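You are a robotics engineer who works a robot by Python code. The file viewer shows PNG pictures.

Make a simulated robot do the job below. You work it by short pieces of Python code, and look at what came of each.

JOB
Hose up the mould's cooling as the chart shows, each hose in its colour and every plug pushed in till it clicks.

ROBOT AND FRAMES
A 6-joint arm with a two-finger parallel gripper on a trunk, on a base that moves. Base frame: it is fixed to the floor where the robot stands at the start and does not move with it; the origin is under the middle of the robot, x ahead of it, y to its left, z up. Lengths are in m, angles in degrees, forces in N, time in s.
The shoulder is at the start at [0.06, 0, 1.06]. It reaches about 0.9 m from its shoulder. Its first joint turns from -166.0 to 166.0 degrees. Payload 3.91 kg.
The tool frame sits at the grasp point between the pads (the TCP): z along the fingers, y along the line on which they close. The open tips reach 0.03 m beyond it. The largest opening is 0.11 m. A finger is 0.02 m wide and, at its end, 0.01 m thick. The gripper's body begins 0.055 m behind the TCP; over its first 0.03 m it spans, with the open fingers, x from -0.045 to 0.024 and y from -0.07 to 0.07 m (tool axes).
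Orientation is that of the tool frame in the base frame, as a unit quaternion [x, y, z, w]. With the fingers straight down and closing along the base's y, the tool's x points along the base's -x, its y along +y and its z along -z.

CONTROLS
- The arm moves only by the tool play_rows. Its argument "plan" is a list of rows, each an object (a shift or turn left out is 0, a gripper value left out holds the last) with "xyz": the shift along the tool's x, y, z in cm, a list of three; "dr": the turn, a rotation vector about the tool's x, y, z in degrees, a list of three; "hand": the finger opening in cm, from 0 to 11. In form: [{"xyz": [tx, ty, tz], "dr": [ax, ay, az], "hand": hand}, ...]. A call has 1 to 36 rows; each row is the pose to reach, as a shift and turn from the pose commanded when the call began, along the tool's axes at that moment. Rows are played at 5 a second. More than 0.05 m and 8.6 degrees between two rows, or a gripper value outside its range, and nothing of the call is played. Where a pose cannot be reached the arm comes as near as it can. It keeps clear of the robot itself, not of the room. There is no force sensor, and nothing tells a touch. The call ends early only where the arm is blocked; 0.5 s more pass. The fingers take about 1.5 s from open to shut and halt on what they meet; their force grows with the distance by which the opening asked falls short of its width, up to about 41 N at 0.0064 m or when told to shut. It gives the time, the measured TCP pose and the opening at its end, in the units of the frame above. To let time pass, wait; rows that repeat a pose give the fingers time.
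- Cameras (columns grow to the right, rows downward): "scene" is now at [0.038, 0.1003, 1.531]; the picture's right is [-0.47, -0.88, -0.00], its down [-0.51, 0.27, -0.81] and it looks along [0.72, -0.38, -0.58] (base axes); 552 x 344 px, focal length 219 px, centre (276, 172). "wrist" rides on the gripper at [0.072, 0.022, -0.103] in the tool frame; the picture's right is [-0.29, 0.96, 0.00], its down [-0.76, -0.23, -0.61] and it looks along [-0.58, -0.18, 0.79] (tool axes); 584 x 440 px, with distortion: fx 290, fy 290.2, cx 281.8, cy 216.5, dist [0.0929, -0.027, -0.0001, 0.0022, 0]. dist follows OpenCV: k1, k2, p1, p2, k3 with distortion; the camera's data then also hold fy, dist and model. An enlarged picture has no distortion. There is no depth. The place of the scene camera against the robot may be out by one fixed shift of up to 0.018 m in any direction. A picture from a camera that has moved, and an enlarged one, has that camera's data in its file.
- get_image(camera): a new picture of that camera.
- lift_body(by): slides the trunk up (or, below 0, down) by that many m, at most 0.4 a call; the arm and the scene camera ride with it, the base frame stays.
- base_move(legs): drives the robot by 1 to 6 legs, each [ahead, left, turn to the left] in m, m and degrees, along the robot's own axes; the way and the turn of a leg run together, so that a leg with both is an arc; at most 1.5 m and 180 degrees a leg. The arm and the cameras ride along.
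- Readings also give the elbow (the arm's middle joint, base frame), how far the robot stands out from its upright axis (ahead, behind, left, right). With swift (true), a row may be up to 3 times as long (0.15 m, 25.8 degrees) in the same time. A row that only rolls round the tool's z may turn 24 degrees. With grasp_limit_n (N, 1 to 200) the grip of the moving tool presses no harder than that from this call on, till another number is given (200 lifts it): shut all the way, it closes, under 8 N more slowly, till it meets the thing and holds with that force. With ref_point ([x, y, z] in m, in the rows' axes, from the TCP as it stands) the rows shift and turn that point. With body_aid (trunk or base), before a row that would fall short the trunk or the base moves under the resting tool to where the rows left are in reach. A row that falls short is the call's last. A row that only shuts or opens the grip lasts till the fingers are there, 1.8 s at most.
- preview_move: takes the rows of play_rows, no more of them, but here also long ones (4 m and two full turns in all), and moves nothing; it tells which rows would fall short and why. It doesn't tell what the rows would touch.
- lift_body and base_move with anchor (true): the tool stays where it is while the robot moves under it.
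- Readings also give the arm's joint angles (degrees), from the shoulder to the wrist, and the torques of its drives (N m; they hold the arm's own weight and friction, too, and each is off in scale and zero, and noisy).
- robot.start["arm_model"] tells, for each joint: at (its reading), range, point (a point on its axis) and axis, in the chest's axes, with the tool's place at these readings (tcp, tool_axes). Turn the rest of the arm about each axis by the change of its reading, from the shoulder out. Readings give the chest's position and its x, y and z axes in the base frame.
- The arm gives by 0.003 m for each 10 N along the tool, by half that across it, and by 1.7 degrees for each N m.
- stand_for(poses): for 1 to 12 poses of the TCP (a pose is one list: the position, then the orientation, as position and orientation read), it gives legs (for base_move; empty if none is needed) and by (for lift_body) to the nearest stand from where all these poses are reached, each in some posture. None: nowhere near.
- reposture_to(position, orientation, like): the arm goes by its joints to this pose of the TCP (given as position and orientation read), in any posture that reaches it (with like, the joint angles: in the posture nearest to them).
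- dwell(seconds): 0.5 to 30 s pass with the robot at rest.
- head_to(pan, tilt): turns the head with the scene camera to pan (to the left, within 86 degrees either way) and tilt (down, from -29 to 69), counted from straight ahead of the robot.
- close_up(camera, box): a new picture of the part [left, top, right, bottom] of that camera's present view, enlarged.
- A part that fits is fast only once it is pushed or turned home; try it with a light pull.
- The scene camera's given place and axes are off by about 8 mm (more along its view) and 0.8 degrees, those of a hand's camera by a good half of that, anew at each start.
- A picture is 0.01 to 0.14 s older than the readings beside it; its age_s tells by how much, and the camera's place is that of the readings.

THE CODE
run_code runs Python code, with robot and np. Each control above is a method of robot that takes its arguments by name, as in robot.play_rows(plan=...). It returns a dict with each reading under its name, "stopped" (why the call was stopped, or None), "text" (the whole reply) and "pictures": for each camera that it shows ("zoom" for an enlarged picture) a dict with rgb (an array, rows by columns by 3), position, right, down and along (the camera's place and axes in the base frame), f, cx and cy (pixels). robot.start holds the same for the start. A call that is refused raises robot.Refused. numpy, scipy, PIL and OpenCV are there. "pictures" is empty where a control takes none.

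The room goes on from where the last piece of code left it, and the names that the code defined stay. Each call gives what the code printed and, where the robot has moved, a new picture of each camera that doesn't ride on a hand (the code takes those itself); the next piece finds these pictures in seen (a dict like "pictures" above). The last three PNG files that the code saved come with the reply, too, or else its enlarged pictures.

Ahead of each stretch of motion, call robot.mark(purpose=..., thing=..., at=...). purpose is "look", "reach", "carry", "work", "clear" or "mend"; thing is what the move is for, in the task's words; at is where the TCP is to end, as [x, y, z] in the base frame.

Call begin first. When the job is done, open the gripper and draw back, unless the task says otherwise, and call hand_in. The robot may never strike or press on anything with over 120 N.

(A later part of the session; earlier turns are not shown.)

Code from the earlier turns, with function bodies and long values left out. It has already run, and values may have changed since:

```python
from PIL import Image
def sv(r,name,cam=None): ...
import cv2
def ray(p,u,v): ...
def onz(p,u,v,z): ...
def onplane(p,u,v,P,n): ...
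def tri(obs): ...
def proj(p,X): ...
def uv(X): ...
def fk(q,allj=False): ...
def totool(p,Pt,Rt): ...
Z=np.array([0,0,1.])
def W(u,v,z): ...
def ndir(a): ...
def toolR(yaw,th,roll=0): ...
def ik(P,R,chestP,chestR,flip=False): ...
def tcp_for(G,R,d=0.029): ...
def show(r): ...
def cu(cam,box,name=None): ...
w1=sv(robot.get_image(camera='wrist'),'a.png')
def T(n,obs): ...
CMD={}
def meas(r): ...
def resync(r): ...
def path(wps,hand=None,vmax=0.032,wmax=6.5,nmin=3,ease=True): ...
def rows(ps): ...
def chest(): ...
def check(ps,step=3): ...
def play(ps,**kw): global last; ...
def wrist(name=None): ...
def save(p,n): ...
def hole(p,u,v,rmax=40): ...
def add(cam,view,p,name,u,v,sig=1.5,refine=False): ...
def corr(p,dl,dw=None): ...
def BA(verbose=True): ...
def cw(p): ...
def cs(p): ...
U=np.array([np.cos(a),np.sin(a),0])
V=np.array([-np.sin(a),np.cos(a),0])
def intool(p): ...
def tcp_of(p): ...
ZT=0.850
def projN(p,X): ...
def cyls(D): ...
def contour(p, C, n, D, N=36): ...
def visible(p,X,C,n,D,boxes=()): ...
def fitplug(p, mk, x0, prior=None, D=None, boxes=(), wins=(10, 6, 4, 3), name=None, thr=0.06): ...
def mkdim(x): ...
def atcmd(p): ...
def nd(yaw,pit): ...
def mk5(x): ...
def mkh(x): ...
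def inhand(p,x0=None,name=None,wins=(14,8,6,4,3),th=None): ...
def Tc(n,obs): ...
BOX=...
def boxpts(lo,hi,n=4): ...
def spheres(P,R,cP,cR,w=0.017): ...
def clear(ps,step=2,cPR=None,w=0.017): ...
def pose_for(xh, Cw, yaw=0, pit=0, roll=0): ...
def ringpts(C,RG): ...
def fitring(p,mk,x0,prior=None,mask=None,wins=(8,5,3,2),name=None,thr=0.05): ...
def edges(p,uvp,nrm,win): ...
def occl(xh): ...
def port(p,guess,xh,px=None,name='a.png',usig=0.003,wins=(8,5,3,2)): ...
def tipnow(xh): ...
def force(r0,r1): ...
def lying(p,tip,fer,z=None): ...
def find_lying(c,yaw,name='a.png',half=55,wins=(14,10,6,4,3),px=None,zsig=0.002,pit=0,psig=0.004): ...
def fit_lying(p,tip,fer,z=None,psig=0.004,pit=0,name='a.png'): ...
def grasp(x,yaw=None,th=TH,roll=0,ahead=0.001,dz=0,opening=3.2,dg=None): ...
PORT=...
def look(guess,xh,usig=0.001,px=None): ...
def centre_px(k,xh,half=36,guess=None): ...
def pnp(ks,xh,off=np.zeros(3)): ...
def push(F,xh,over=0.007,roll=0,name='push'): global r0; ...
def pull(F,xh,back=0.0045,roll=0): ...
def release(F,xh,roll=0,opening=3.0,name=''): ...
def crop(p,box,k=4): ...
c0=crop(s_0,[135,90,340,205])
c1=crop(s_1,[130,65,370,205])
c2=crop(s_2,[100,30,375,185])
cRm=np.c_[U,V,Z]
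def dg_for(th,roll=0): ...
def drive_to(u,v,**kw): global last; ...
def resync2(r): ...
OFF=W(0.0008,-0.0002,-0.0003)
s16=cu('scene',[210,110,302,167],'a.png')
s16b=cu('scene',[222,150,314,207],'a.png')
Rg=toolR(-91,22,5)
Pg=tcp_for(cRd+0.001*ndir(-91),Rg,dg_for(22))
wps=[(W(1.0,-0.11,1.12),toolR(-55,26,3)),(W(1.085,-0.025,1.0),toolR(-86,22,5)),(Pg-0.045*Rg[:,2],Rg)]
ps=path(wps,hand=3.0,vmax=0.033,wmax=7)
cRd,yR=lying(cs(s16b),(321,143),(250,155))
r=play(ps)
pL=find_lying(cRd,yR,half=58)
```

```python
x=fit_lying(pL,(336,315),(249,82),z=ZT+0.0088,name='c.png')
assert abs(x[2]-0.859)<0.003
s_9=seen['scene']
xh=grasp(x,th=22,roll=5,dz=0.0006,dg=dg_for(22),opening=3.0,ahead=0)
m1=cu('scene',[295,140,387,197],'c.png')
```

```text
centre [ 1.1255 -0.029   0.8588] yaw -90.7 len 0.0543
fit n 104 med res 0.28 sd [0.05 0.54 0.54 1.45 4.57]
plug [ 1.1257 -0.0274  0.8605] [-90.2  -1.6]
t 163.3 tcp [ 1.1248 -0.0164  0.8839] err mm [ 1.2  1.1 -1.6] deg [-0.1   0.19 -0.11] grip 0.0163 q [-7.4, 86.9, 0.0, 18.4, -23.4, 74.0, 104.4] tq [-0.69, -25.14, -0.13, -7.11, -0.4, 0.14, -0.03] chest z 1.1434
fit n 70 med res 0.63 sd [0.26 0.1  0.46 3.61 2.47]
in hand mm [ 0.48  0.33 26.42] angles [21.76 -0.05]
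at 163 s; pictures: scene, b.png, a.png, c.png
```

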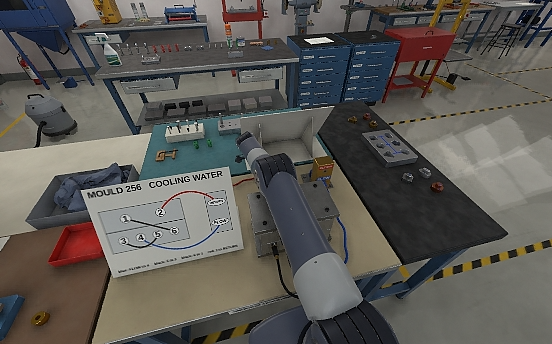

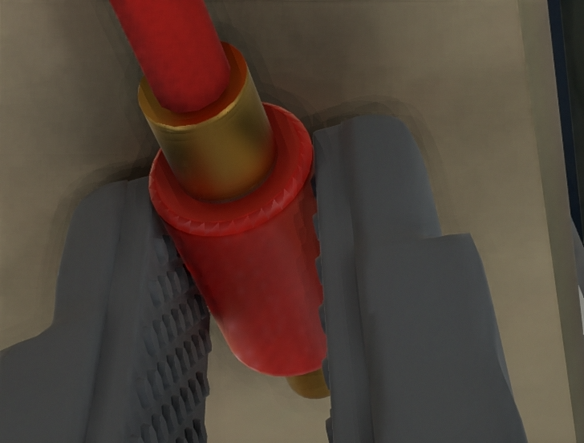

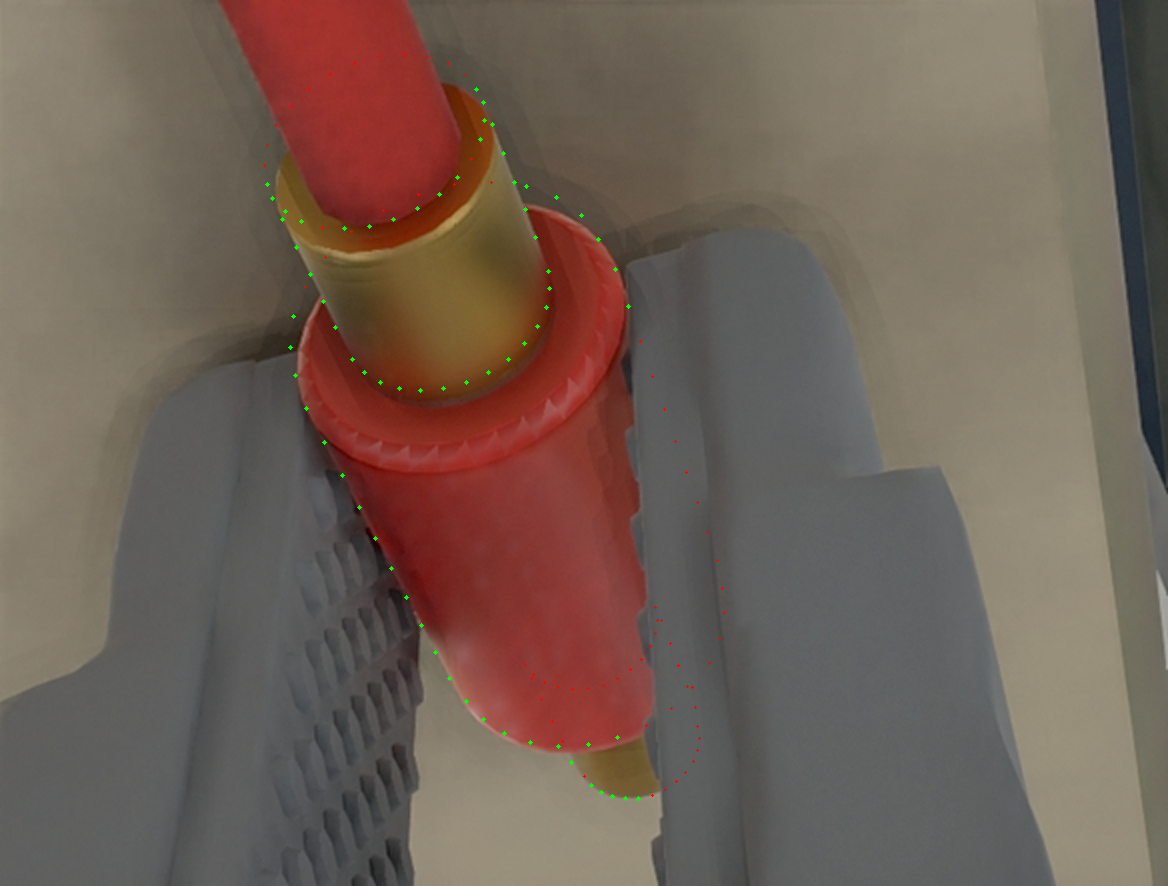

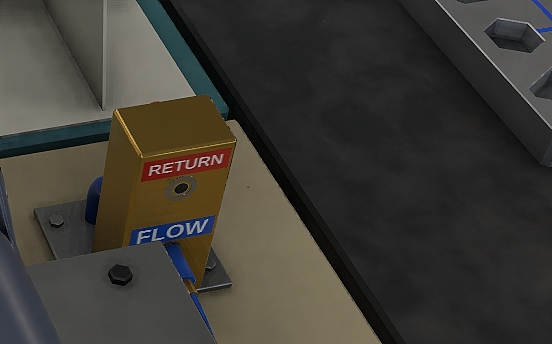

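```python
print('manif base',uv(onz(cs(m1),35,208,0.856)),uv(onz(cs(m1),231,285,0.856)),'elbow',uv(onplane(cs(m1),95,180,W(0,-0.225,0),V)))
p=cu('wrist',[235,125,345,220]);xh=inhand(p,[-0.0008,0,0.0265,np.radians(22.5),0],wins=(8,6,4,3),name='a.png');xh[4]*=0.5
BOX['pipes']=([1.03,-0.27,0.85],[1.09,-0.195,0.985])
robot.mark(purpose='carry',thing='red hose to port 2',at=pose_for(xh,PORT[2]-0.015*U)[0].tolist())
wps=[pose_for(xh,W(1.122,-.07,.95),-89,8,5),pose_for(xh,W(1.12,-.125,1.12),-80,28,4),pose_for(xh,W(1.118,-.16,1.31),-62,48,2),pose_for(xh,W(1.115,-.18,1.46),-45,62)]
ps=path(wps,vmax=0.03,wmax=6);clear(ps);print(robot.preview_move(plan=rows(ps))['text'])
```

```text
manif base [ 1.0916 -0.1746  0.856 ] [ 0.9791 -0.2889  0.856 ] elbow [ 1.0968 -0.225   0.8694]
fit n 76 med res 0.27 sd [0.22 0.08 0.38 3.06 1.99]
in hand mm [-0.5   0.32 26.97] angles [22.97 -0.27]
0 [ 1.123 -0.021  0.892] [ -7.  86.  20. -24.  74. 104.] [(9, 'finger', 'table')]
2 [ 1.121 -0.043  0.94 ] [ -7.  80.  24. -29.  75. 104.] []
4 [ 1.118 -0.064  0.995] [ -7.  75.  26. -35.  78. 102.] []
6 [ 1.117 -0.082  1.052] [ -7.  71.  29. -41.  80.  99.] []
8 [ 1.115 -0.098  1.11 ] [ -7.  66.  31. -48.  80.  96.] []
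10 [ 1.113 -0.111  1.168] [ -7.  60.  35. -55.  78.  92.] []
12 [ 1.11  -0.122  1.227] [ -7.  55.  39. -61.  75.  89.] []
14 [ 1.107 -0.132  1.285] [ -6.  49.  43. -67.  70.  85.] []
16 [ 1.103 -0.142  1.344] [ -5.  43.  46. -71.  63.  82.] []
18 [ 1.1   -0.152  1.403] [ -3.  38.  48. -74.  55.  78.] []
20 [ 1.096 -0.16   1.455] [ -1.  35.  48. -75.  48.  74.] []
21 [ 1.096 -0.161  1.462] [ -1.  34.  48. -75.  47.  74.] []
every row is in reach
at 163 s; pictures: scene, a.png
```

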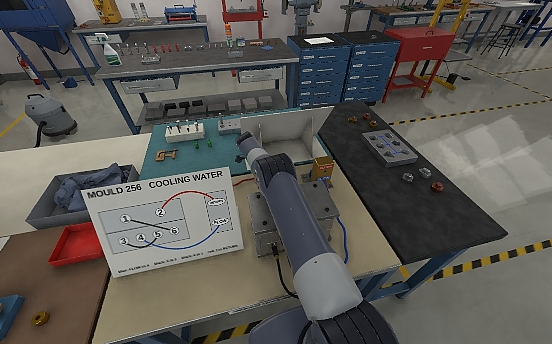

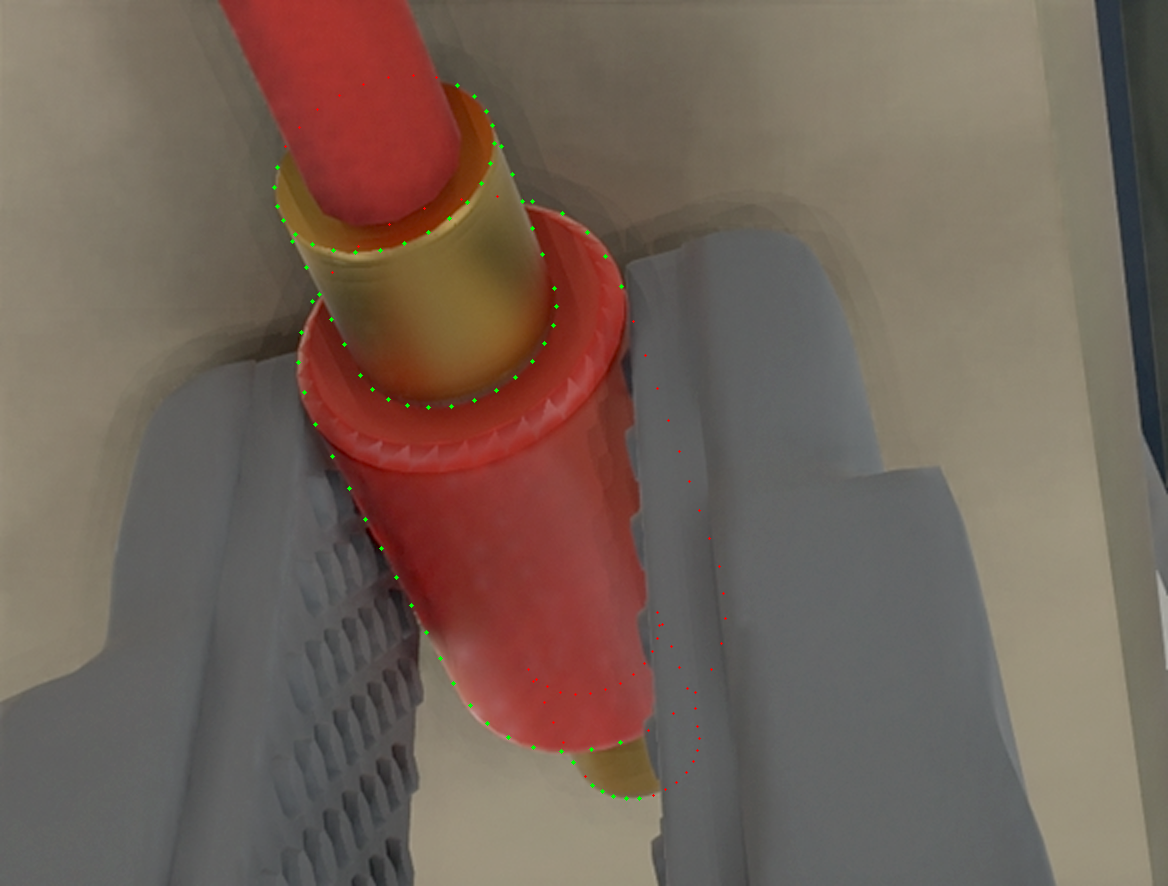

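```python
BOX['pipes']=([1.03,-0.29,0.85],[1.095,-0.175,0.985])
wps=[pose_for(xh,W(1.12,-.065,.95),-89,8,5),pose_for(xh,W(1.113,-.105,1.12),-80,28,4),pose_for(xh,W(1.105,-.12,1.31),-62,48,2),pose_for(xh,W(1.095,-.11,1.50),-42,62)]
ps=path(wps,vmax=0.027,wmax=6);clear(ps,4);print(robot.preview_move(plan=rows(ps))['text'])
r=play(ps)
s17=cu('scene',[190,40,370,220],'a.png')
```

```text
0 [ 1.123 -0.02   0.891] [ -7.  86.  20. -24.  74. 104.] [(8, 'finger', 'table')]
4 [ 1.117 -0.054  0.983] [ -7.  76.  27. -33.  77. 103.] []
8 [ 1.111 -0.077  1.085] [ -8.  67.  32. -45.  80.  99.] []
12 [ 1.103 -0.09   1.189] [ -9.  57.  39. -58.  78.  93.] []
16 [ 1.094 -0.098  1.293] [-10.  47.  46. -68.  72.  87.] []
20 [ 1.085 -0.097  1.398] [ -9.  37.  49. -74.  63.  80.] []
24 [ 1.075 -0.093  1.495] [ -8.  31.  47. -73.  53.  70.] []
25 [ 1.075 -0.092  1.502] [ -8.  30.  46. -73.  52.  69.] []
every row is in reach
t 168.9 tcp [ 1.0759 -0.092   1.5018] err mm [ 1.2  0.3 -0.1] deg [0.16 0.12 0.13] grip 0.0164 q [-8.1, 30.5, 0.0, 46.4, -72.7, 52.4, 68.9] tq [-0.84, -17.26, 0.08, -7.89, -1.06, -0.28, -0.02] chest z 1.1435
at 169 s; pictures: scene, a.png
```

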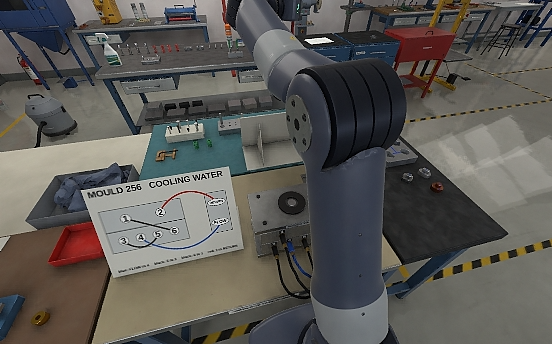

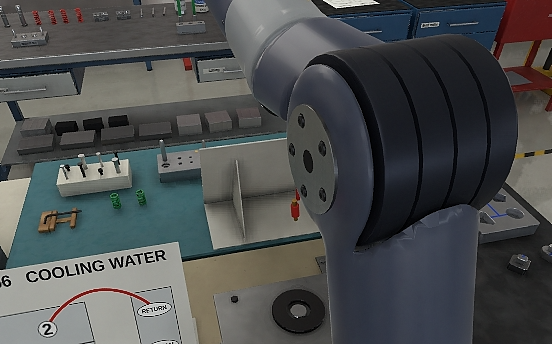

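```python
for u in(1.06,1.075,1.09): print(uv(onplane(cs(s17),296,222,W(u,0,0),U)))
ims=[cu('scene',[255,115,347,172]) for i in range(6)]
Image.fromarray(np.hstack([p['rgb'][:,100:340] for p in ims])).save('a.png')
```

```text
[ 1.06   -0.1079  1.0094]
[ 1.075 -0.113  0.996]
[ 1.09   -0.1181  0.9825]
at 174 s; pictures: a.png
```

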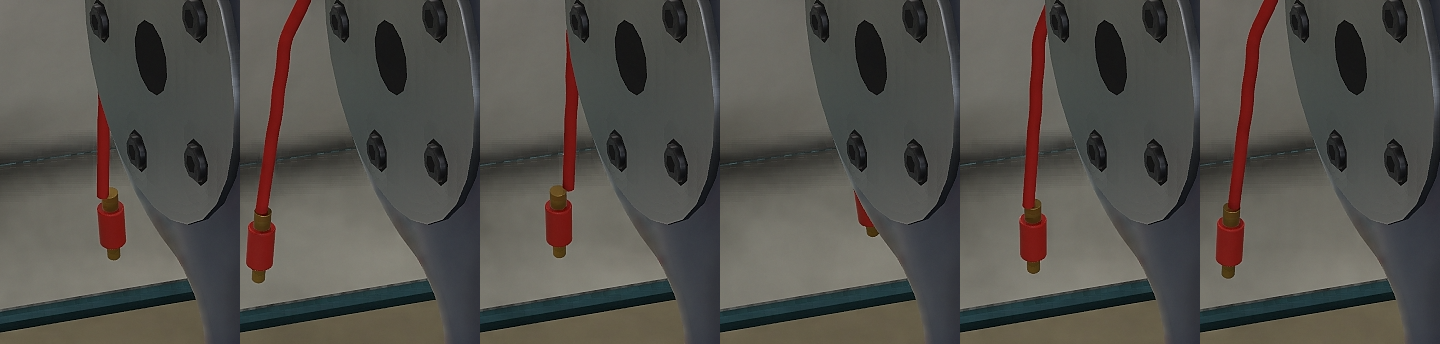

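```python
wps=[pose_for(xh,W(1.07,-.16,1.55),-22,68),pose_for(xh,W(1.01,-.30,1.56),20,70)]
ps=path(wps,vmax=0.022,wmax=5.2);print(len(ps));clear(ps,2);print(robot.preview_move(plan=rows(ps))['text'])
# offline check of the later arc from the next stand
sv_=dict(CMD);CMD['P'],CMD['R']=pose_for(xh,W(.86,-.44,1.375),20,70)
arc=[pose_for(xh,W(.85,-.425,1.34),24,66),pose_for(xh,W(.79,-.345,1.285),34,52),pose_for(xh,W(.715,-.225,1.17),34,30),pose_for(xh,W(.68,-.125,1.04),16,10),pose_for(xh,W(.682,-.094,.985),3,1),pose_for(xh,PORT[2]+OFF-0.050*U+0.005*V+0.001*Z)]
clear(path(arc,vmax=0.024,wmax=5),2,cPR=(W(.227,-.16,.96),cRm));clear([pose_for(xh,PORT[2]-0.014*U)+(0,)],cPR=(W(.227,-.16,.96),cRm));CMD.update(sv_)
```

```text
15
0 [ 1.073 -0.095  1.505] [ -7.  29.  48. -72.  50.  69.] []
2 [ 1.061 -0.118  1.53 ] [ -2.  24.  53. -68.  37.  65.] []
4 [ 1.047 -0.146  1.548] [  6.  19.  57. -54.  21.  52.] []
6 [ 1.033 -0.178  1.552] [ 15.  17.  60.  12.  11. -12.] []
8 [ 1.019 -0.213  1.555] [ 25.  18.  59.  66.  24. -63.] []
10 [ 1.005 -0.251  1.557] [ 34.  23.  53.  77.  42. -71.] []
12 [ 0.991 -0.29   1.558] [ 42.  30.  42.  82.  59. -71.] []
14 [ 0.985 -0.31   1.558] [ 45.  35.  35.  84.  66. -69.] []
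every row is in reach
0 [ 0.834 -0.448  1.367] [ 45.  34.  37.  84.  67. -71.] []
2 [ 0.821 -0.43   1.333] [ 46.  32.  43.  83.  72. -74.] []
4 [ 0.795 -0.397  1.312] [ 45.  27.  50.  78.  78. -75.] []
6 [ 0.77  -0.362  1.293] [ 44.  22.  56.  73.  82. -76.] []
8 [ 0.747 -0.328  1.267] [ 43.  17.  64.  67.  83. -77.] []
10 [ 0.727 -0.295  1.24 ] [ 40.  12.  71.  61.  81. -78.] []
12 [ 0.709 -0.263  1.21 ] [ 36.   6.  79.  55.  77. -76.] []
14 [ 0.694 -0.231  1.179] [ 30.   1.  87.  48.  71. -72.] []
16 [ 0.682 -0.199  1.146] [ 23.  -3.  94.  40.  63. -64.] []
18 [ 0.672 -0.168  1.111] [ 14.  -5.  99.  30.  56. -50.] []
20 [ 0.666 -0.139  1.075] [  4.  -5. 103.  17.  50. -30.] []
22 [ 0.666 -0.116  1.043] [ -5.  -1. 104.   4.  49.  -8.] []
24 [ 0.671 -0.094  1.008] [-12.   4. 103.  -5.  49.  11.] []
26 [ 0.687 -0.087  0.993] [-13.   8. 102.  -7.  48.  16.] []
0 [ 0.722 -0.092  0.992] [-11.  13.  96.  -6.  48.  14.] [(4, 'finger', 'mould'), (9, 'finger', 'top'), (21, 'body', 'top')]
at 177 s; pictures: scene
```

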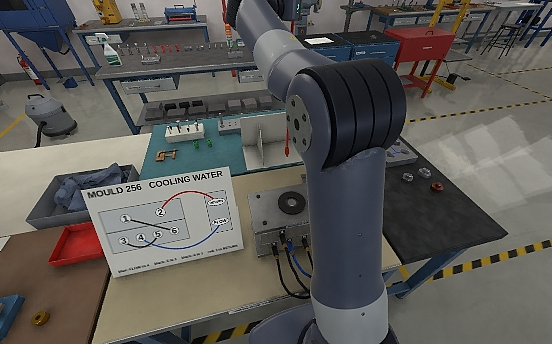

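```python
wps=[pose_for(xh,W(1.055,-.15,1.535),-27,50),pose_for(xh,W(1.02,-.225,1.545),-4,47),pose_for(xh,W(1.0,-.29,1.548),18,60)]
ps=path(wps,vmax=0.02,wmax=4.5);print(len(ps));clear(ps,1);print(robot.preview_move(plan=rows(ps))['text'])
```

```text
18
0 [ 1.072 -0.094  1.505] [ -8.  29.  47. -71.  51.  67.] []
1 [ 1.064 -0.101  1.514] [ -6.  27.  47. -65.  50.  61.] []
2 [ 1.054 -0.11   1.525] [ -4.  25.  47. -56.  48.  53.] []
3 [ 1.045 -0.121  1.534] [ -1.  23.  46. -46.  47.  43.] []
4 [ 1.036 -0.133  1.54 ] [  2.  22.  45. -36.  47.  34.] []
5 [ 1.028 -0.145  1.544] [  5.  21.  45. -25.  46.  24.] []
6 [ 1.02  -0.16   1.547] [  9.  20.  44. -14.  47.  13.] []
7 [ 1.013 -0.176  1.55 ] [14. 19. 44. -3. 47.  3.] []
8 [ 1.006 -0.192  1.552] [18. 20. 43.  8. 49. -8.] []
9 [ 1.    -0.208  1.553] [ 23.  20.  42.  18.  51. -17.] []
10 [ 0.995 -0.223  1.554] [ 27.  21.  41.  28.  53. -26.] []
11 [ 0.99  -0.237  1.554] [ 31.  22.  41.  37.  55. -34.] []
12 [ 0.986 -0.251  1.554] [ 34.  23.  40.  45.  57. -41.] []
13 [ 0.982 -0.264  1.553] [ 37.  25.  39.  53.  59. -48.] []
14 [ 0.979 -0.276  1.553] [ 40.  27.  38.  60.  62. -53.] []
15 [ 0.976 -0.287  1.552] [ 42.  29.  37.  66.  65. -58.] []
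16 [ 0.975 -0.296  1.551] [ 44.  31.  35.  70.  68. -60.] []
17 [ 0.975 -0.299  1.551] [ 44.  32.  34.  72.  69. -61.] []
every row is in reach
at 180 s; pictures: scene
```

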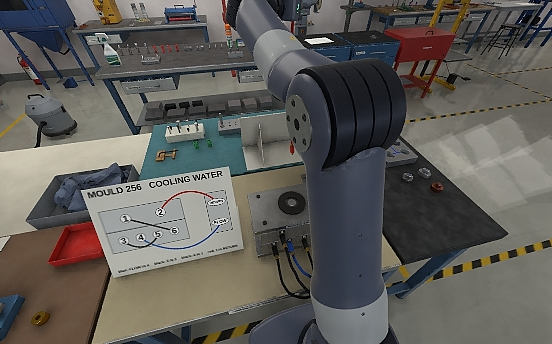

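```python
r=play(ps)
r=drive_to(0.24,-0.165)
r=robot.lift_body(by=-0.17);last=r;show(r);resync2(r)
c,n,_=mkh(xh);print('held',uv(CMD['P']+CMD['R']@c))
wrist('a.png');
```

```text
t 188.0 tcp [ 0.9739 -0.2985  1.5512] err mm [-0.7  0.2  0.4] deg [ 0.17 -0.18 -0.16] grip 0.0161 q [43.8, 31.5, 0.0, 35.1, 71.7, 67.9, -61.3] tq [-0.99, -17.13, -0.1, -7.67, 0.96, -0.66, 0.05] chest z 1.1428
{'stopped': None, 'time_s': 190.2, 'position': [0.6459, -0.6949, 1.5527], 'orientation': [0.011, 0.748, -0.01, 0.663], 'grip_width': 0.0161, 'joint angles': [43.8, 31.5, 0.0, 34.8, 71.5, 68.0, -61.1], 'robot x, y, heading': [0.1711, -0.2319, -20.2], 'chest position': [0.1719, -0.2336, 1.1433], 'head pan, tilt': [-13.9, 44.1]}
base [ 0.2386 -0.1617  0.    ] tcp [ 0.8404 -0.4402  1.5527]
{'stopped': None, 'time_s': 193.1, 'position': [0.6451, -0.6955, 1.3823], 'orientation': [0.01, 0.748, -0.01, 0.663], 'grip_width': 0.0161, 'joint angles': [43.8, 31.6, 0.0, 34.7, 71.5, 68.1, -61.0], 'robot x, y, heading': [0.1712, -0.2319, -20.2], 'chest position': [0.1714, -0.2322, 0.9744], 'head pan, tilt': [-13.9, 44.1]}
held [ 0.8645 -0.4312  1.3803]
at 194 s; pictures: scene, a.png
```

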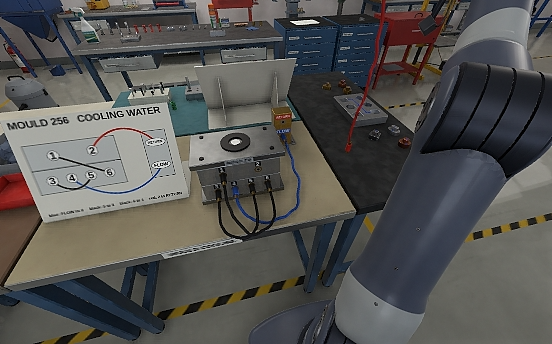

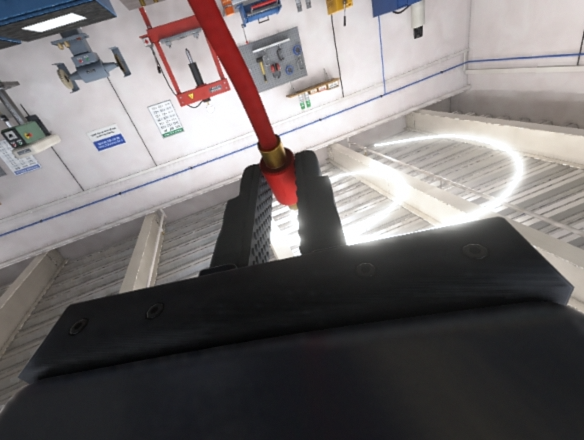

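```python
def redtip(p):
    a=p['rgb'].astype(int);m=(a[...,0]>70)&(a[...,0]>2.2*a[...,1])&(a[...,0]>2.2*a[...,2])
    n,l,st,ce=cv2.connectedComponentsWithStats(m.astype(np.uint8));return st
ims=[cu('scene',[300,110,420,190]) for i in range(8)]
Image.fromarray(np.vstack([np.hstack([p['rgb'][:,60:420] for p in ims[:4]]),np.hstack([p['rgb'][:,60:420] for p in ims[4:]])])).save('a.png')
print(projN(cs(ims[0]),np.array([W(.835,-.44,.875),W(.835,-.44,.85)]))-[60,0])
```

```text
[[151.9751 196.5406]
 [146.0729 217.6704]]
at 200 s; pictures: a.png
```

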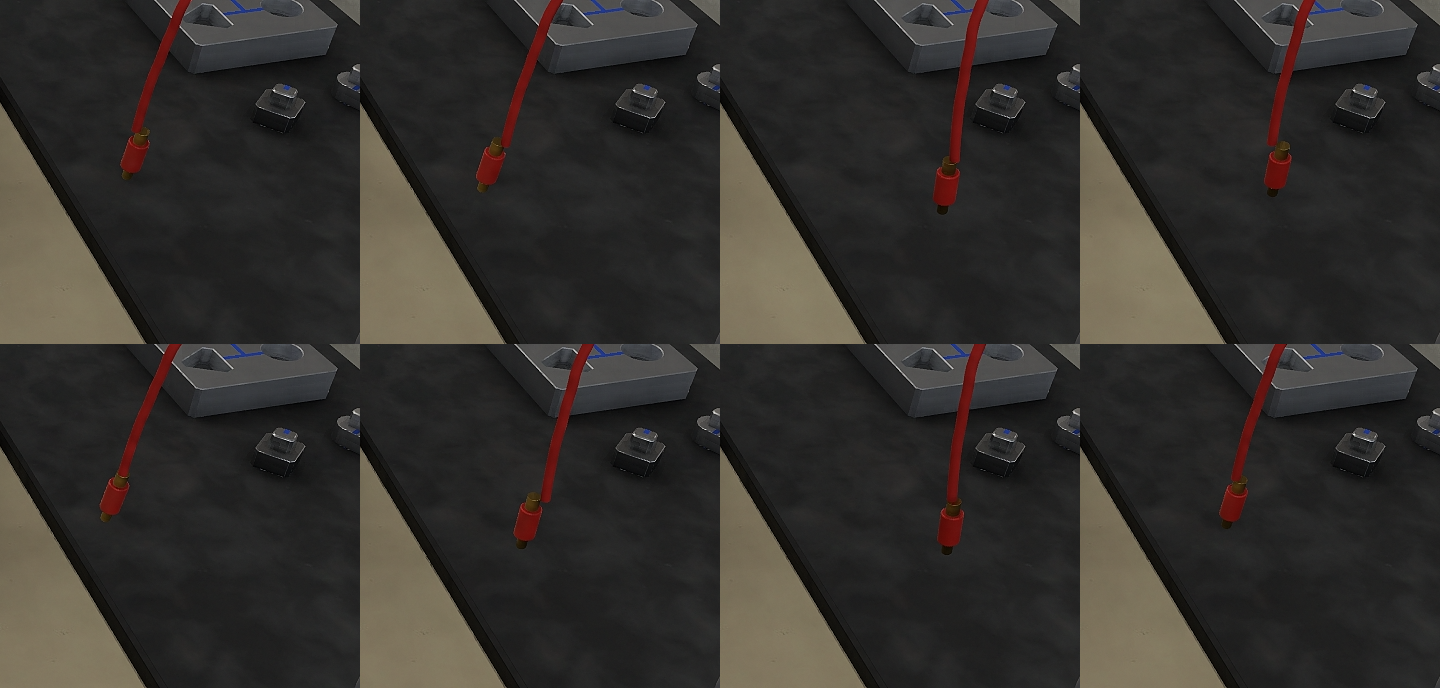

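```python
ps=[pose_for(xh,W(.8645-0.0004*i*i*0.3,-.4312+0.0004*i*i*0.3,z),18+i*0.5,60)+(None,) for i,z in enumerate([1.373,1.364,1.357,1.352,1.347,1.341])]
sv_=dict(CMD);CMD['P'],CMD['R']=ps[-1][:2]
arc=[pose_for(xh,W(.80,-.355,1.285),32,50),pose_for(xh,W(.72,-.23,1.165),34,30),pose_for(xh,W(.68,-.125,1.04),16,10),pose_for(xh,W(.682,-.094,.985),3,1),pose_for(xh,PORT[2]+OFF-0.050*U+0.005*V+0.001*Z)]
ps+=path(arc[:2],vmax=0.024,wmax=5);CMD.update(sv_)
clear(ps,3);r=play(ps)
s18=cu('scene',[260,100,420,240],'a.png')
```

```text
0 [ 0.839 -0.44   1.376] [ 44.  31.  36.  72.  68. -62.] []
3 [ 0.838 -0.439  1.355] [ 44.  31.  41.  74.  68. -67.] []
6 [ 0.833 -0.434  1.341] [ 44.  30.  44.  75.  70. -70.] []
9 [ 0.798 -0.394  1.312] [ 45.  25.  53.  73.  77. -74.] []
12 [ 0.764 -0.349  1.276] [ 43.  18.  64.  68.  81. -78.] []
15 [ 0.734 -0.303  1.237] [ 40.  11.  75.  61.  79. -79.] []
18 [ 0.709 -0.258  1.195] [ 34.   4.  86.  53.  73. -77.] []
20 [ 0.702 -0.242  1.181] [ 32.   2.  89.  51.  71. -76.] []
t 207.1 tcp [ 0.7005 -0.2424  1.1804] err mm [-1.6  0.1 -0.4] deg [-0.15  0.27  0.43] grip 0.0162 q [32.1, 1.9, 0.0, 88.8, 50.6, 71.5, -76.3] tq [-0.54, -7.53, 0.22, -7.18, 0.92, -0.19, 0.0] chest z 0.9731
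at 208 s; pictures: scene, a.png
```

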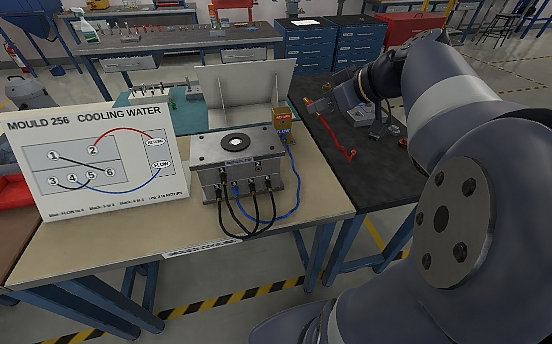

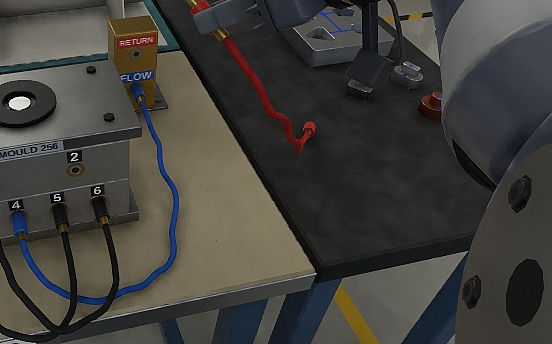

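```python
print(uv(onz(cs(s18),309,128,ZT+.009)))
ps=path(arc[2:],vmax=0.024,wmax=5);clear(ps,2);r=play(ps)
F,xn=look(PORT[2]+OFF,xh,usig=0.0015)
```

```text
[ 0.8634 -0.4941  0.859 ]
0 [ 0.7   -0.238  1.177] [ 31.   1.  90.  50.  70. -75.] []
2 [ 0.687 -0.211  1.152] [ 25.  -3.  96.  44.  64. -68.] []
4 [ 0.675 -0.18   1.121] [ 17.  -6. 101.  35.  56. -56.] []
6 [ 0.667 -0.15   1.088] [  7.  -7. 106.  23.  49. -39.] []
8 [ 0.666 -0.124  1.055] [ -3.  -4. 107.   8.  46. -16.] []
10 [ 0.668 -0.104  1.026] [-10.   0. 107.  -2.  47.   4.] []
12 [ 0.683 -0.089  0.996] [-14.   7. 105.  -7.  46.  17.] []
13 [ 0.687 -0.087  0.993] [-14.   8. 105.  -7.  45.  18.] []
t 211.4 tcp [ 0.6872 -0.087   0.9926] err mm [ 0.4  0.1 -0.2] deg [-0.09 -0.21  0.26] grip 0.0162 q [-14.3, 7.7, 0.0, 105.3, -7.5, 44.7, 17.6] tq [-0.11, -7.94, 0.03, -6.86, -0.07, -0.38, 0.01] chest z 0.9731
fit n 74 med res 0.27 sd [0.25 0.09 0.41 3.57 2.01]
in hand mm [-0.41  0.21 27.41] angles [22.75 -0.54]
ring n 56 med 0.25 sd [1.2  0.24 0.67]
port (cmd frame) [ 0.748  -0.0914  0.9683] vs guess mm [0.2 0.4 1.1]
port - tip mm [21.0912 -4.2525  0.3806] axis [ 1.     -0.007   0.0039]
pic tcp - cmd [ 0.0954 -0.3992 -2.4928]
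at 211 s; pictures: scene, c.png, b.png, a.png
```

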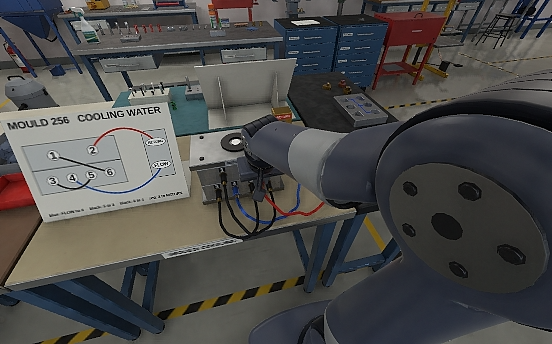

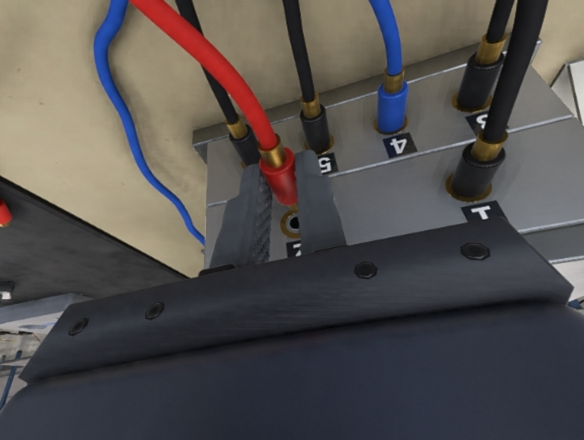

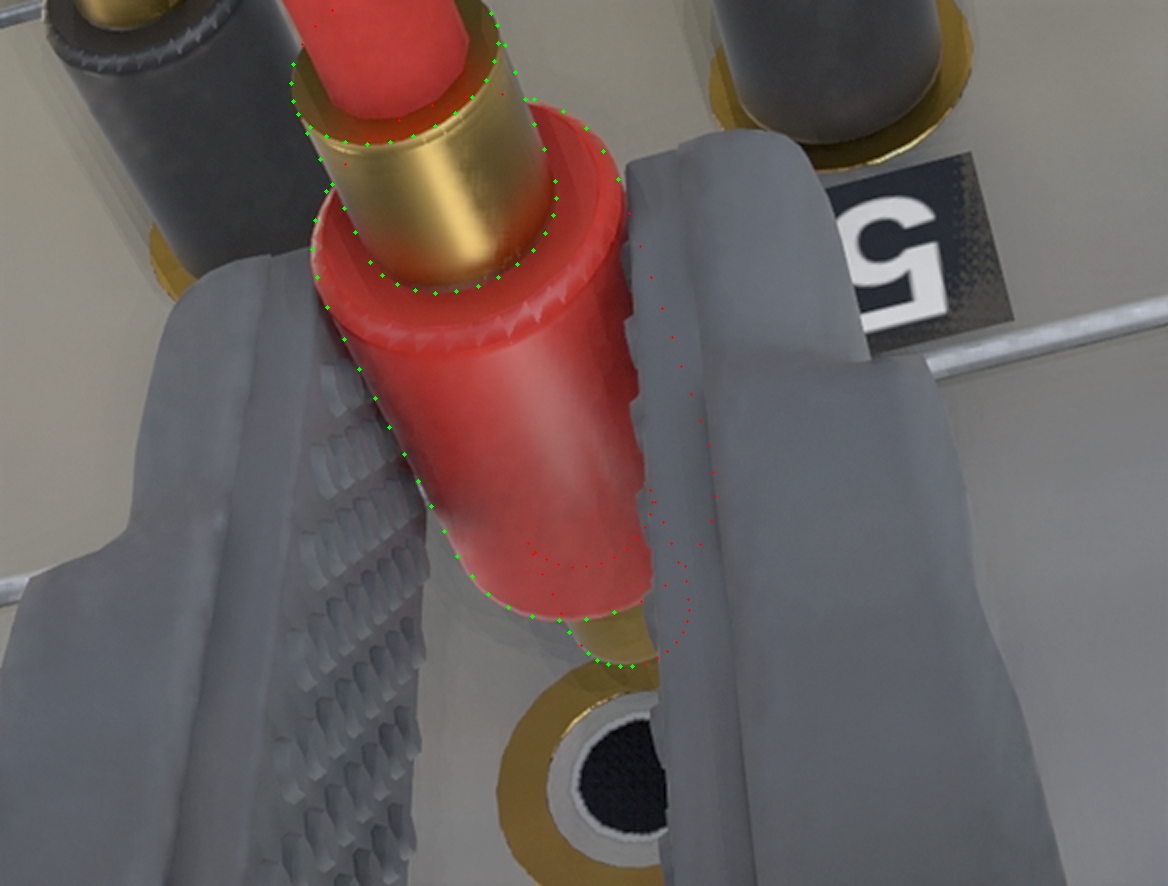

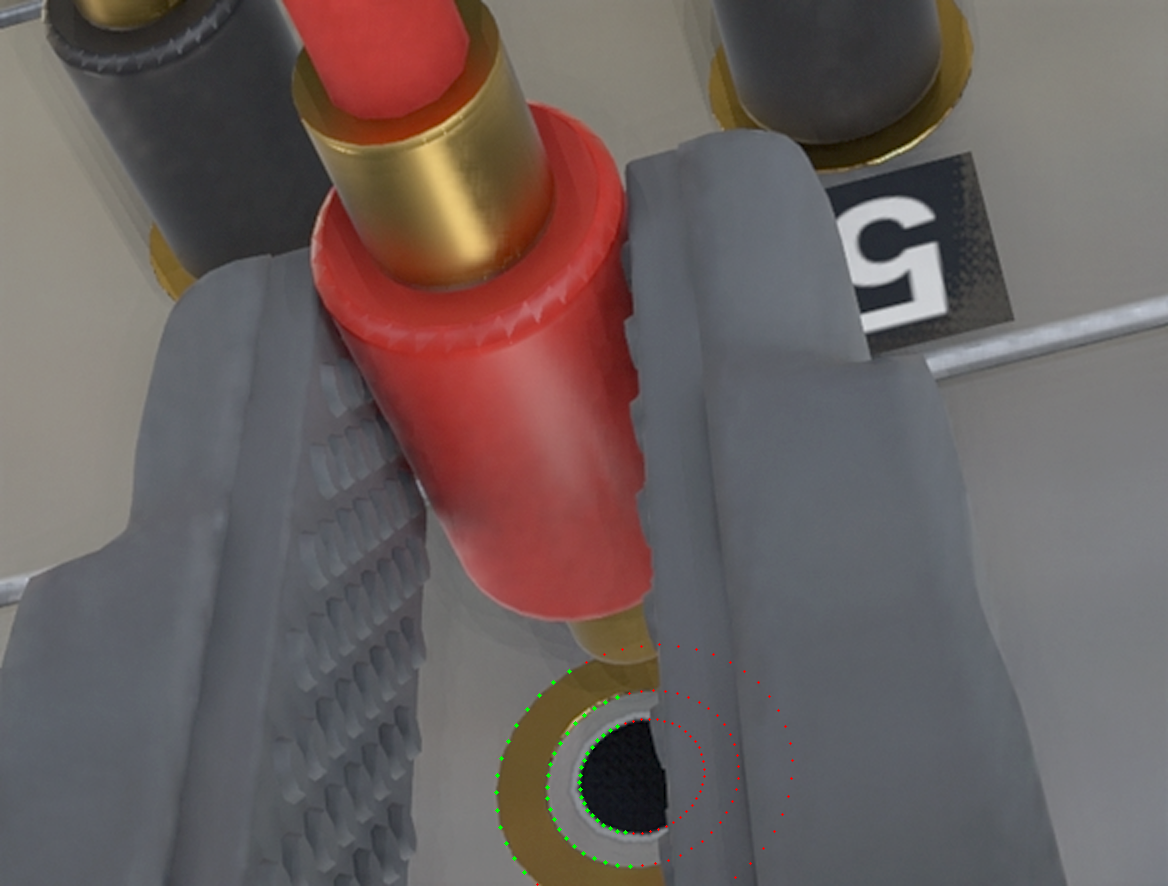

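```python
xh=xn.copy();xh[4]*=0.6;F=F+0.0004*Z
pa=push(F,xh,name='push red plug into port 2')
```

```text
t 213.4 tcp [ 0.7215 -0.0896  0.9947] err mm [-7.5  2.1  0.9] deg [-0.13  1.11  0.12] grip 0.0162 q [-11.9, 13.1, 0.0, 98.5, -5.3, 47.3, 13.7] tq [2.4, -7.31, 0.07, -12.99, -1.3, -4.28, 0.05] chest z 0.9754
force [20.1 -2.7 -2. ]
pic tcp - cmd [-10.1858   1.3228   0.5097]
at 213 s; pictures: scene, a.png
```

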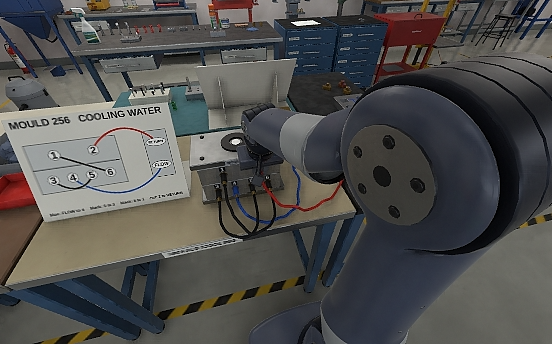

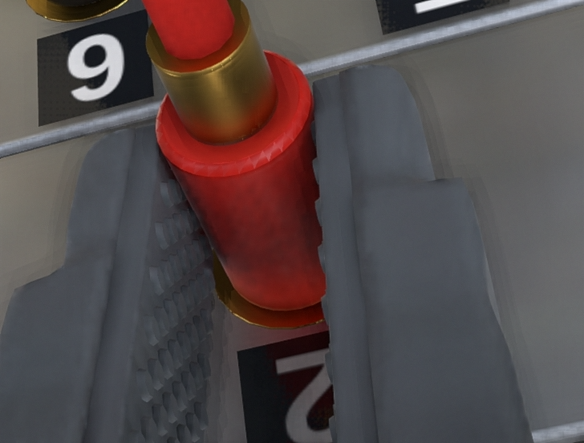

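```python
F=F+0.0005*V
pb=pull(F,xh,back=0.007)
w20=wrist('c.png')
```

```text
t 214.3 tcp [ 0.7202 -0.0919  0.9935] err mm [ 5.2 -0.8 -0.3] deg [ 0.07 -0.52 -0.01] grip 0.0162 q [-12.3, 11.8, 0.0, 100.3, -6.2, 45.2, 14.8] tq [-0.9, -9.16, 0.06, -3.01, 0.08, 1.37, 0.0] chest z 0.9753
force [-9.5 -0.5  1. ]
pic tcp - cmd [ 4.6948  0.2226 -0.5399]
at 214 s; pictures: scene, b.png, c.png
```

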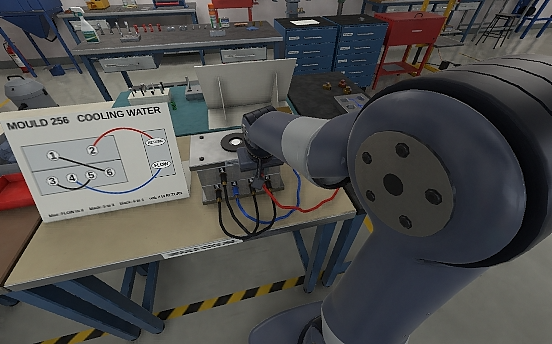

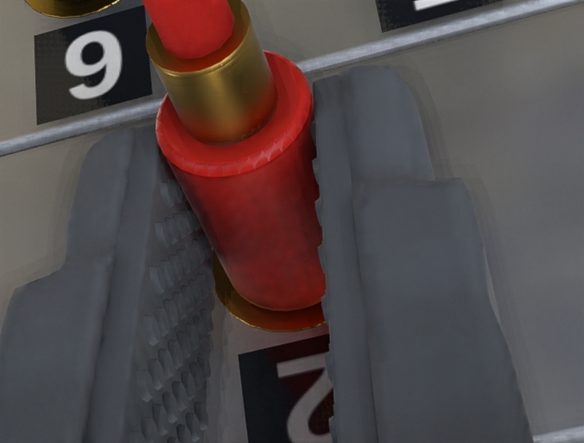

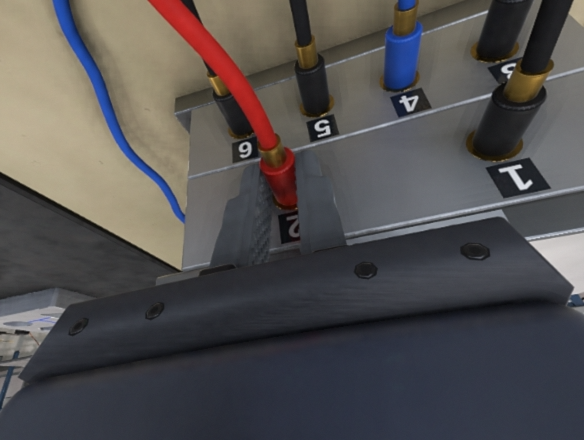

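```python
BOX['plug2']=([0.704,-0.101,0.958],[0.747,-0.082,0.977]);BOX['dark']=([0.61,-0.9,0.8],[1.5,-0.38,0.85])
rel,P1,R1=release(F+0.0004*U,xh,name='red plug in port 2')
r=play(rel)
cg=W(0.81,-0.45,ZT+.0088);Rg=toolR(-32,28);Pg=tcp_for(cg,Rg,dg_for(28))
robot.mark(purpose='reach',thing='red hose, free plug',at=Pg.tolist())
wps=[(P1-0.04*R1[:,2],R1),(W(.695,-.21,1.035),toolR(-12,24)),(W(.74,-.36,.98),toolR(-28,26)),(Pg-0.075*Rg[:,2],Rg)]
ps=path(wps,hand=3.3,vmax=0.033,wmax=7);clear(ps,w=0.032)
r=play(ps)
w21=wrist('a.png')
```

```text
t 215.4 tcp [ 0.7229 -0.0917  0.9919] err mm [ 2.2 -0.6 -1.9] deg [ 0.07 -0.04  0.12] grip 0.0303 q [-12.1, 12.7, 0.0, 99.4, -5.8, 45.7, 14.4] tq [-0.62, -9.92, 0.14, -6.66, -0.08, -0.28, -0.05] chest z 0.9737
0 [ 0.718 -0.091  1.001] [-13.  11.  99.  -6.  47.  15.] [(0, 'finger', 'plug2'), (8, 'finger', 'mould'), (12, 'finger', 'top')]
2 [ 0.7   -0.112  1.033] [-10.   6.  99.  -6.  52.  14.] [(13, 'finger', 'top'), (25, 'finger', 'plug2')]
4 [ 0.696 -0.175  1.035] [ -1.   4. 101.  -4.  52.  10.] [(15, 'finger', 'top')]
6 [ 0.697 -0.237  1.032] [  9.   5. 100.  -3.  50.   8.] []
8 [ 0.713 -0.293  1.012] [16. 11. 98. -3. 46.  8.] []
10 [ 0.735 -0.346  0.986] [21. 18. 95. -3. 42.  7.] []
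12 [ 0.757 -0.399  0.962] [26. 26. 90. -3. 38.  6.] []
14 [ 0.769 -0.425  0.949] [28. 29. 87. -3. 36.  5.] []
t 219.2 tcp [ 0.7704 -0.4268  0.9489] err mm [ 1.1 -2.3 -0.2] deg [-0.14  0.03  0.13] grip 0.0334 q [27.9, 29.6, 0.0, 86.5, -2.8, 35.8, 5.1] tq [-0.66, -15.11, -0.2, -6.61, -0.08, -0.48, -0.02] chest z 0.9741
at 219 s; pictures: scene, a.png
```

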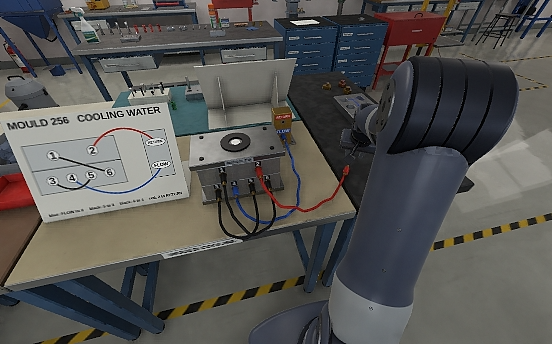

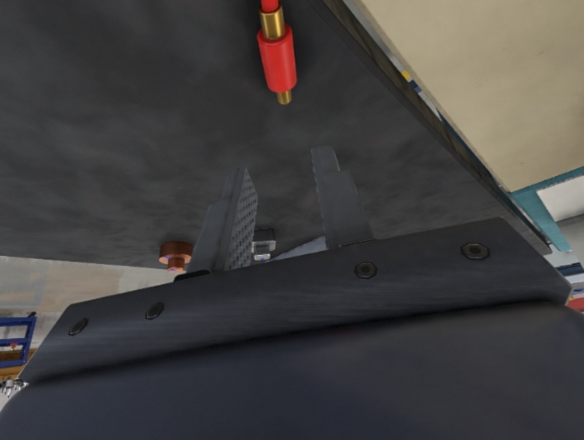

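```python
pL=cu('wrist',[200,0,360,120],'b.png');pp=atcmd(pL)
w_=atcmd(w21);a=onz(w_,284.5,100,ZT+.009);b=onz(w_,271,6,ZT+.009);print(uv(a),uv(b));q=projN(pp,np.array([a,b]));print(q)
x=fit_lying(pL,q[0],q[1],z=ZT+0.009,psig=0.02)
```

```text
[ 0.7954 -0.433   0.859 ] [ 0.7526 -0.3976  0.859 ]
[[308.6045 356.828 ]
 [259.4532  31.9072]]
centre [ 0.7732 -0.4147  0.859 ] yaw -39.6 len 0.0556
fit n 106 med res 0.57 sd [0.4  0.29 0.61 2.34 5.69]
plug [ 0.7719 -0.4139  0.861 ] [-38.8  -1. ]
at 219 s; pictures: b.png, a.png
```

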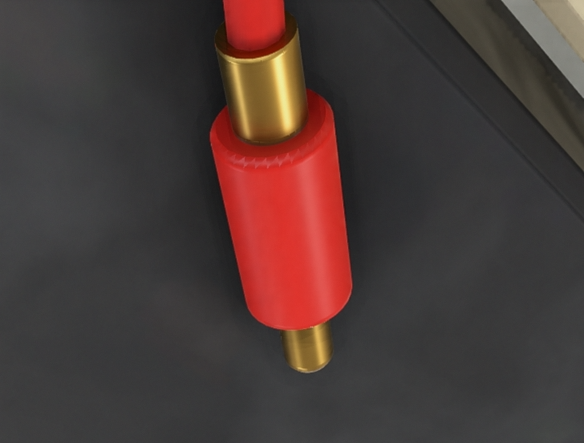

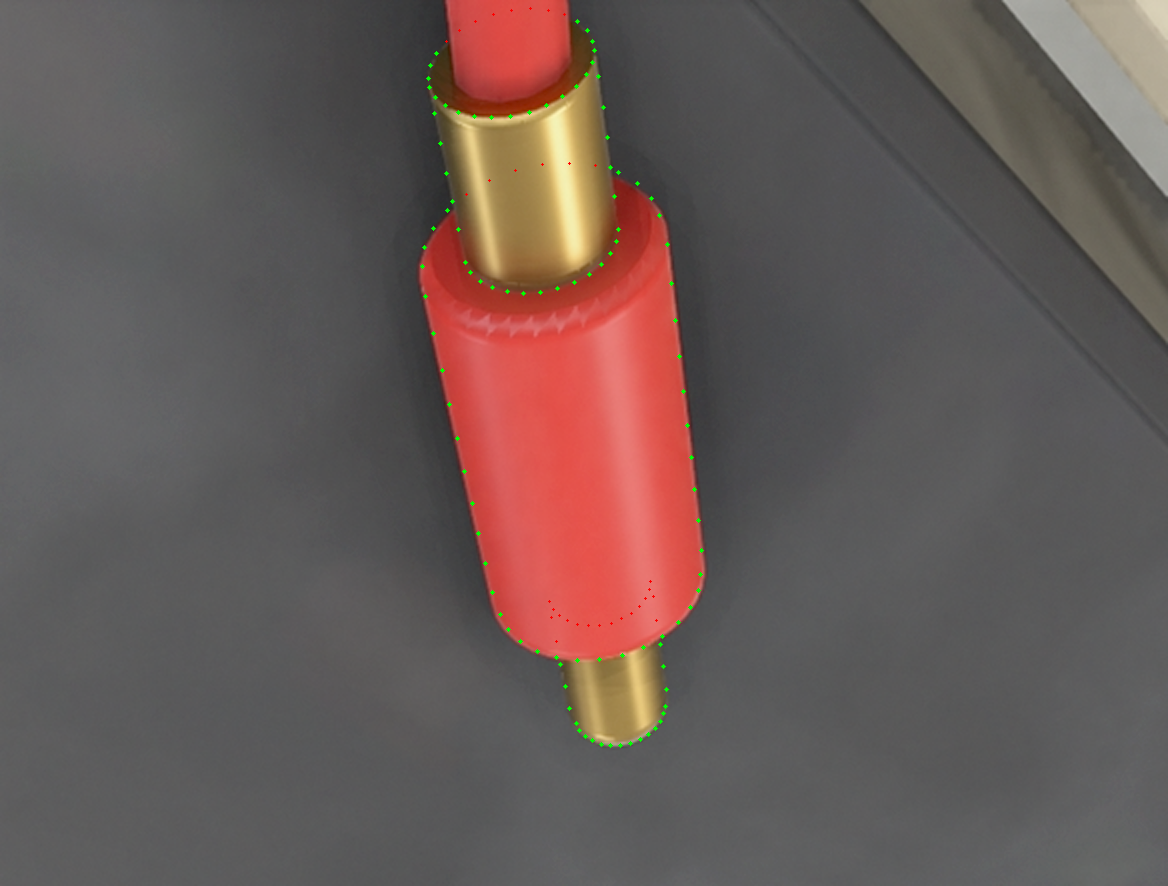

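```python
x[2]=0.860;x[0]+=0.0005;x[1]-=0.0003
Rg=toolR(-39,26);Pg=tcp_for(W(*x[:3])+0.0005*ndir(-39),Rg,dg_for(26))
robot.mark(purpose='reach',thing='red hose, free plug',at=Pg.tolist())
ps=path([(Pg+0.028*Z,Rg),(Pg,Rg)],hand=3.3,vmax=0.016,wmax=4);clear(ps,2,w=.033)
r=play(ps+[(Pg,Rg,0)])
p=cu('wrist',[235,125,345,220],'b.png');xh=inhand(p,[-0.0003,0,0.027,np.radians(26.5),0],wins=(12,8,6,4,3),name='a.png')
```

```text
0 [ 0.769 -0.422  0.946] [27. 30. 87. -4. 36.  7.] []
2 [ 0.764 -0.41   0.926] [25. 31. 89. -9. 34. 17.] []
4 [ 0.764 -0.407  0.898] [ 25.  33.  91. -12.  31.  23.] [(17, 'finger', 'dark'), (22, 'finger', 'table')]
6 [ 0.764 -0.407  0.884] [ 25.  35.  91. -12.  29.  23.] [(3, 'finger', 'dark'), (14, 'finger', 'table')]
t 221.5 tcp [ 0.763  -0.4058  0.8846] err mm [-0.6  1.3  0.4] deg [ 0.01  0.14 -0.07] grip 0.0166 q [24.7, 34.7, 0.0, 91.4, -12.1, 29.2, 22.9] tq [-0.6, -15.75, -0.14, -5.82, -0.14, -0.43, -0.02] chest z 0.9741
fit n 76 med res 0.26 sd [0.2  0.08 0.35 2.66 1.69]
in hand mm [-0.31  0.37 26.41] angles [26.08  0.25]
at 222 s; pictures: scene, b.png, a.png
```

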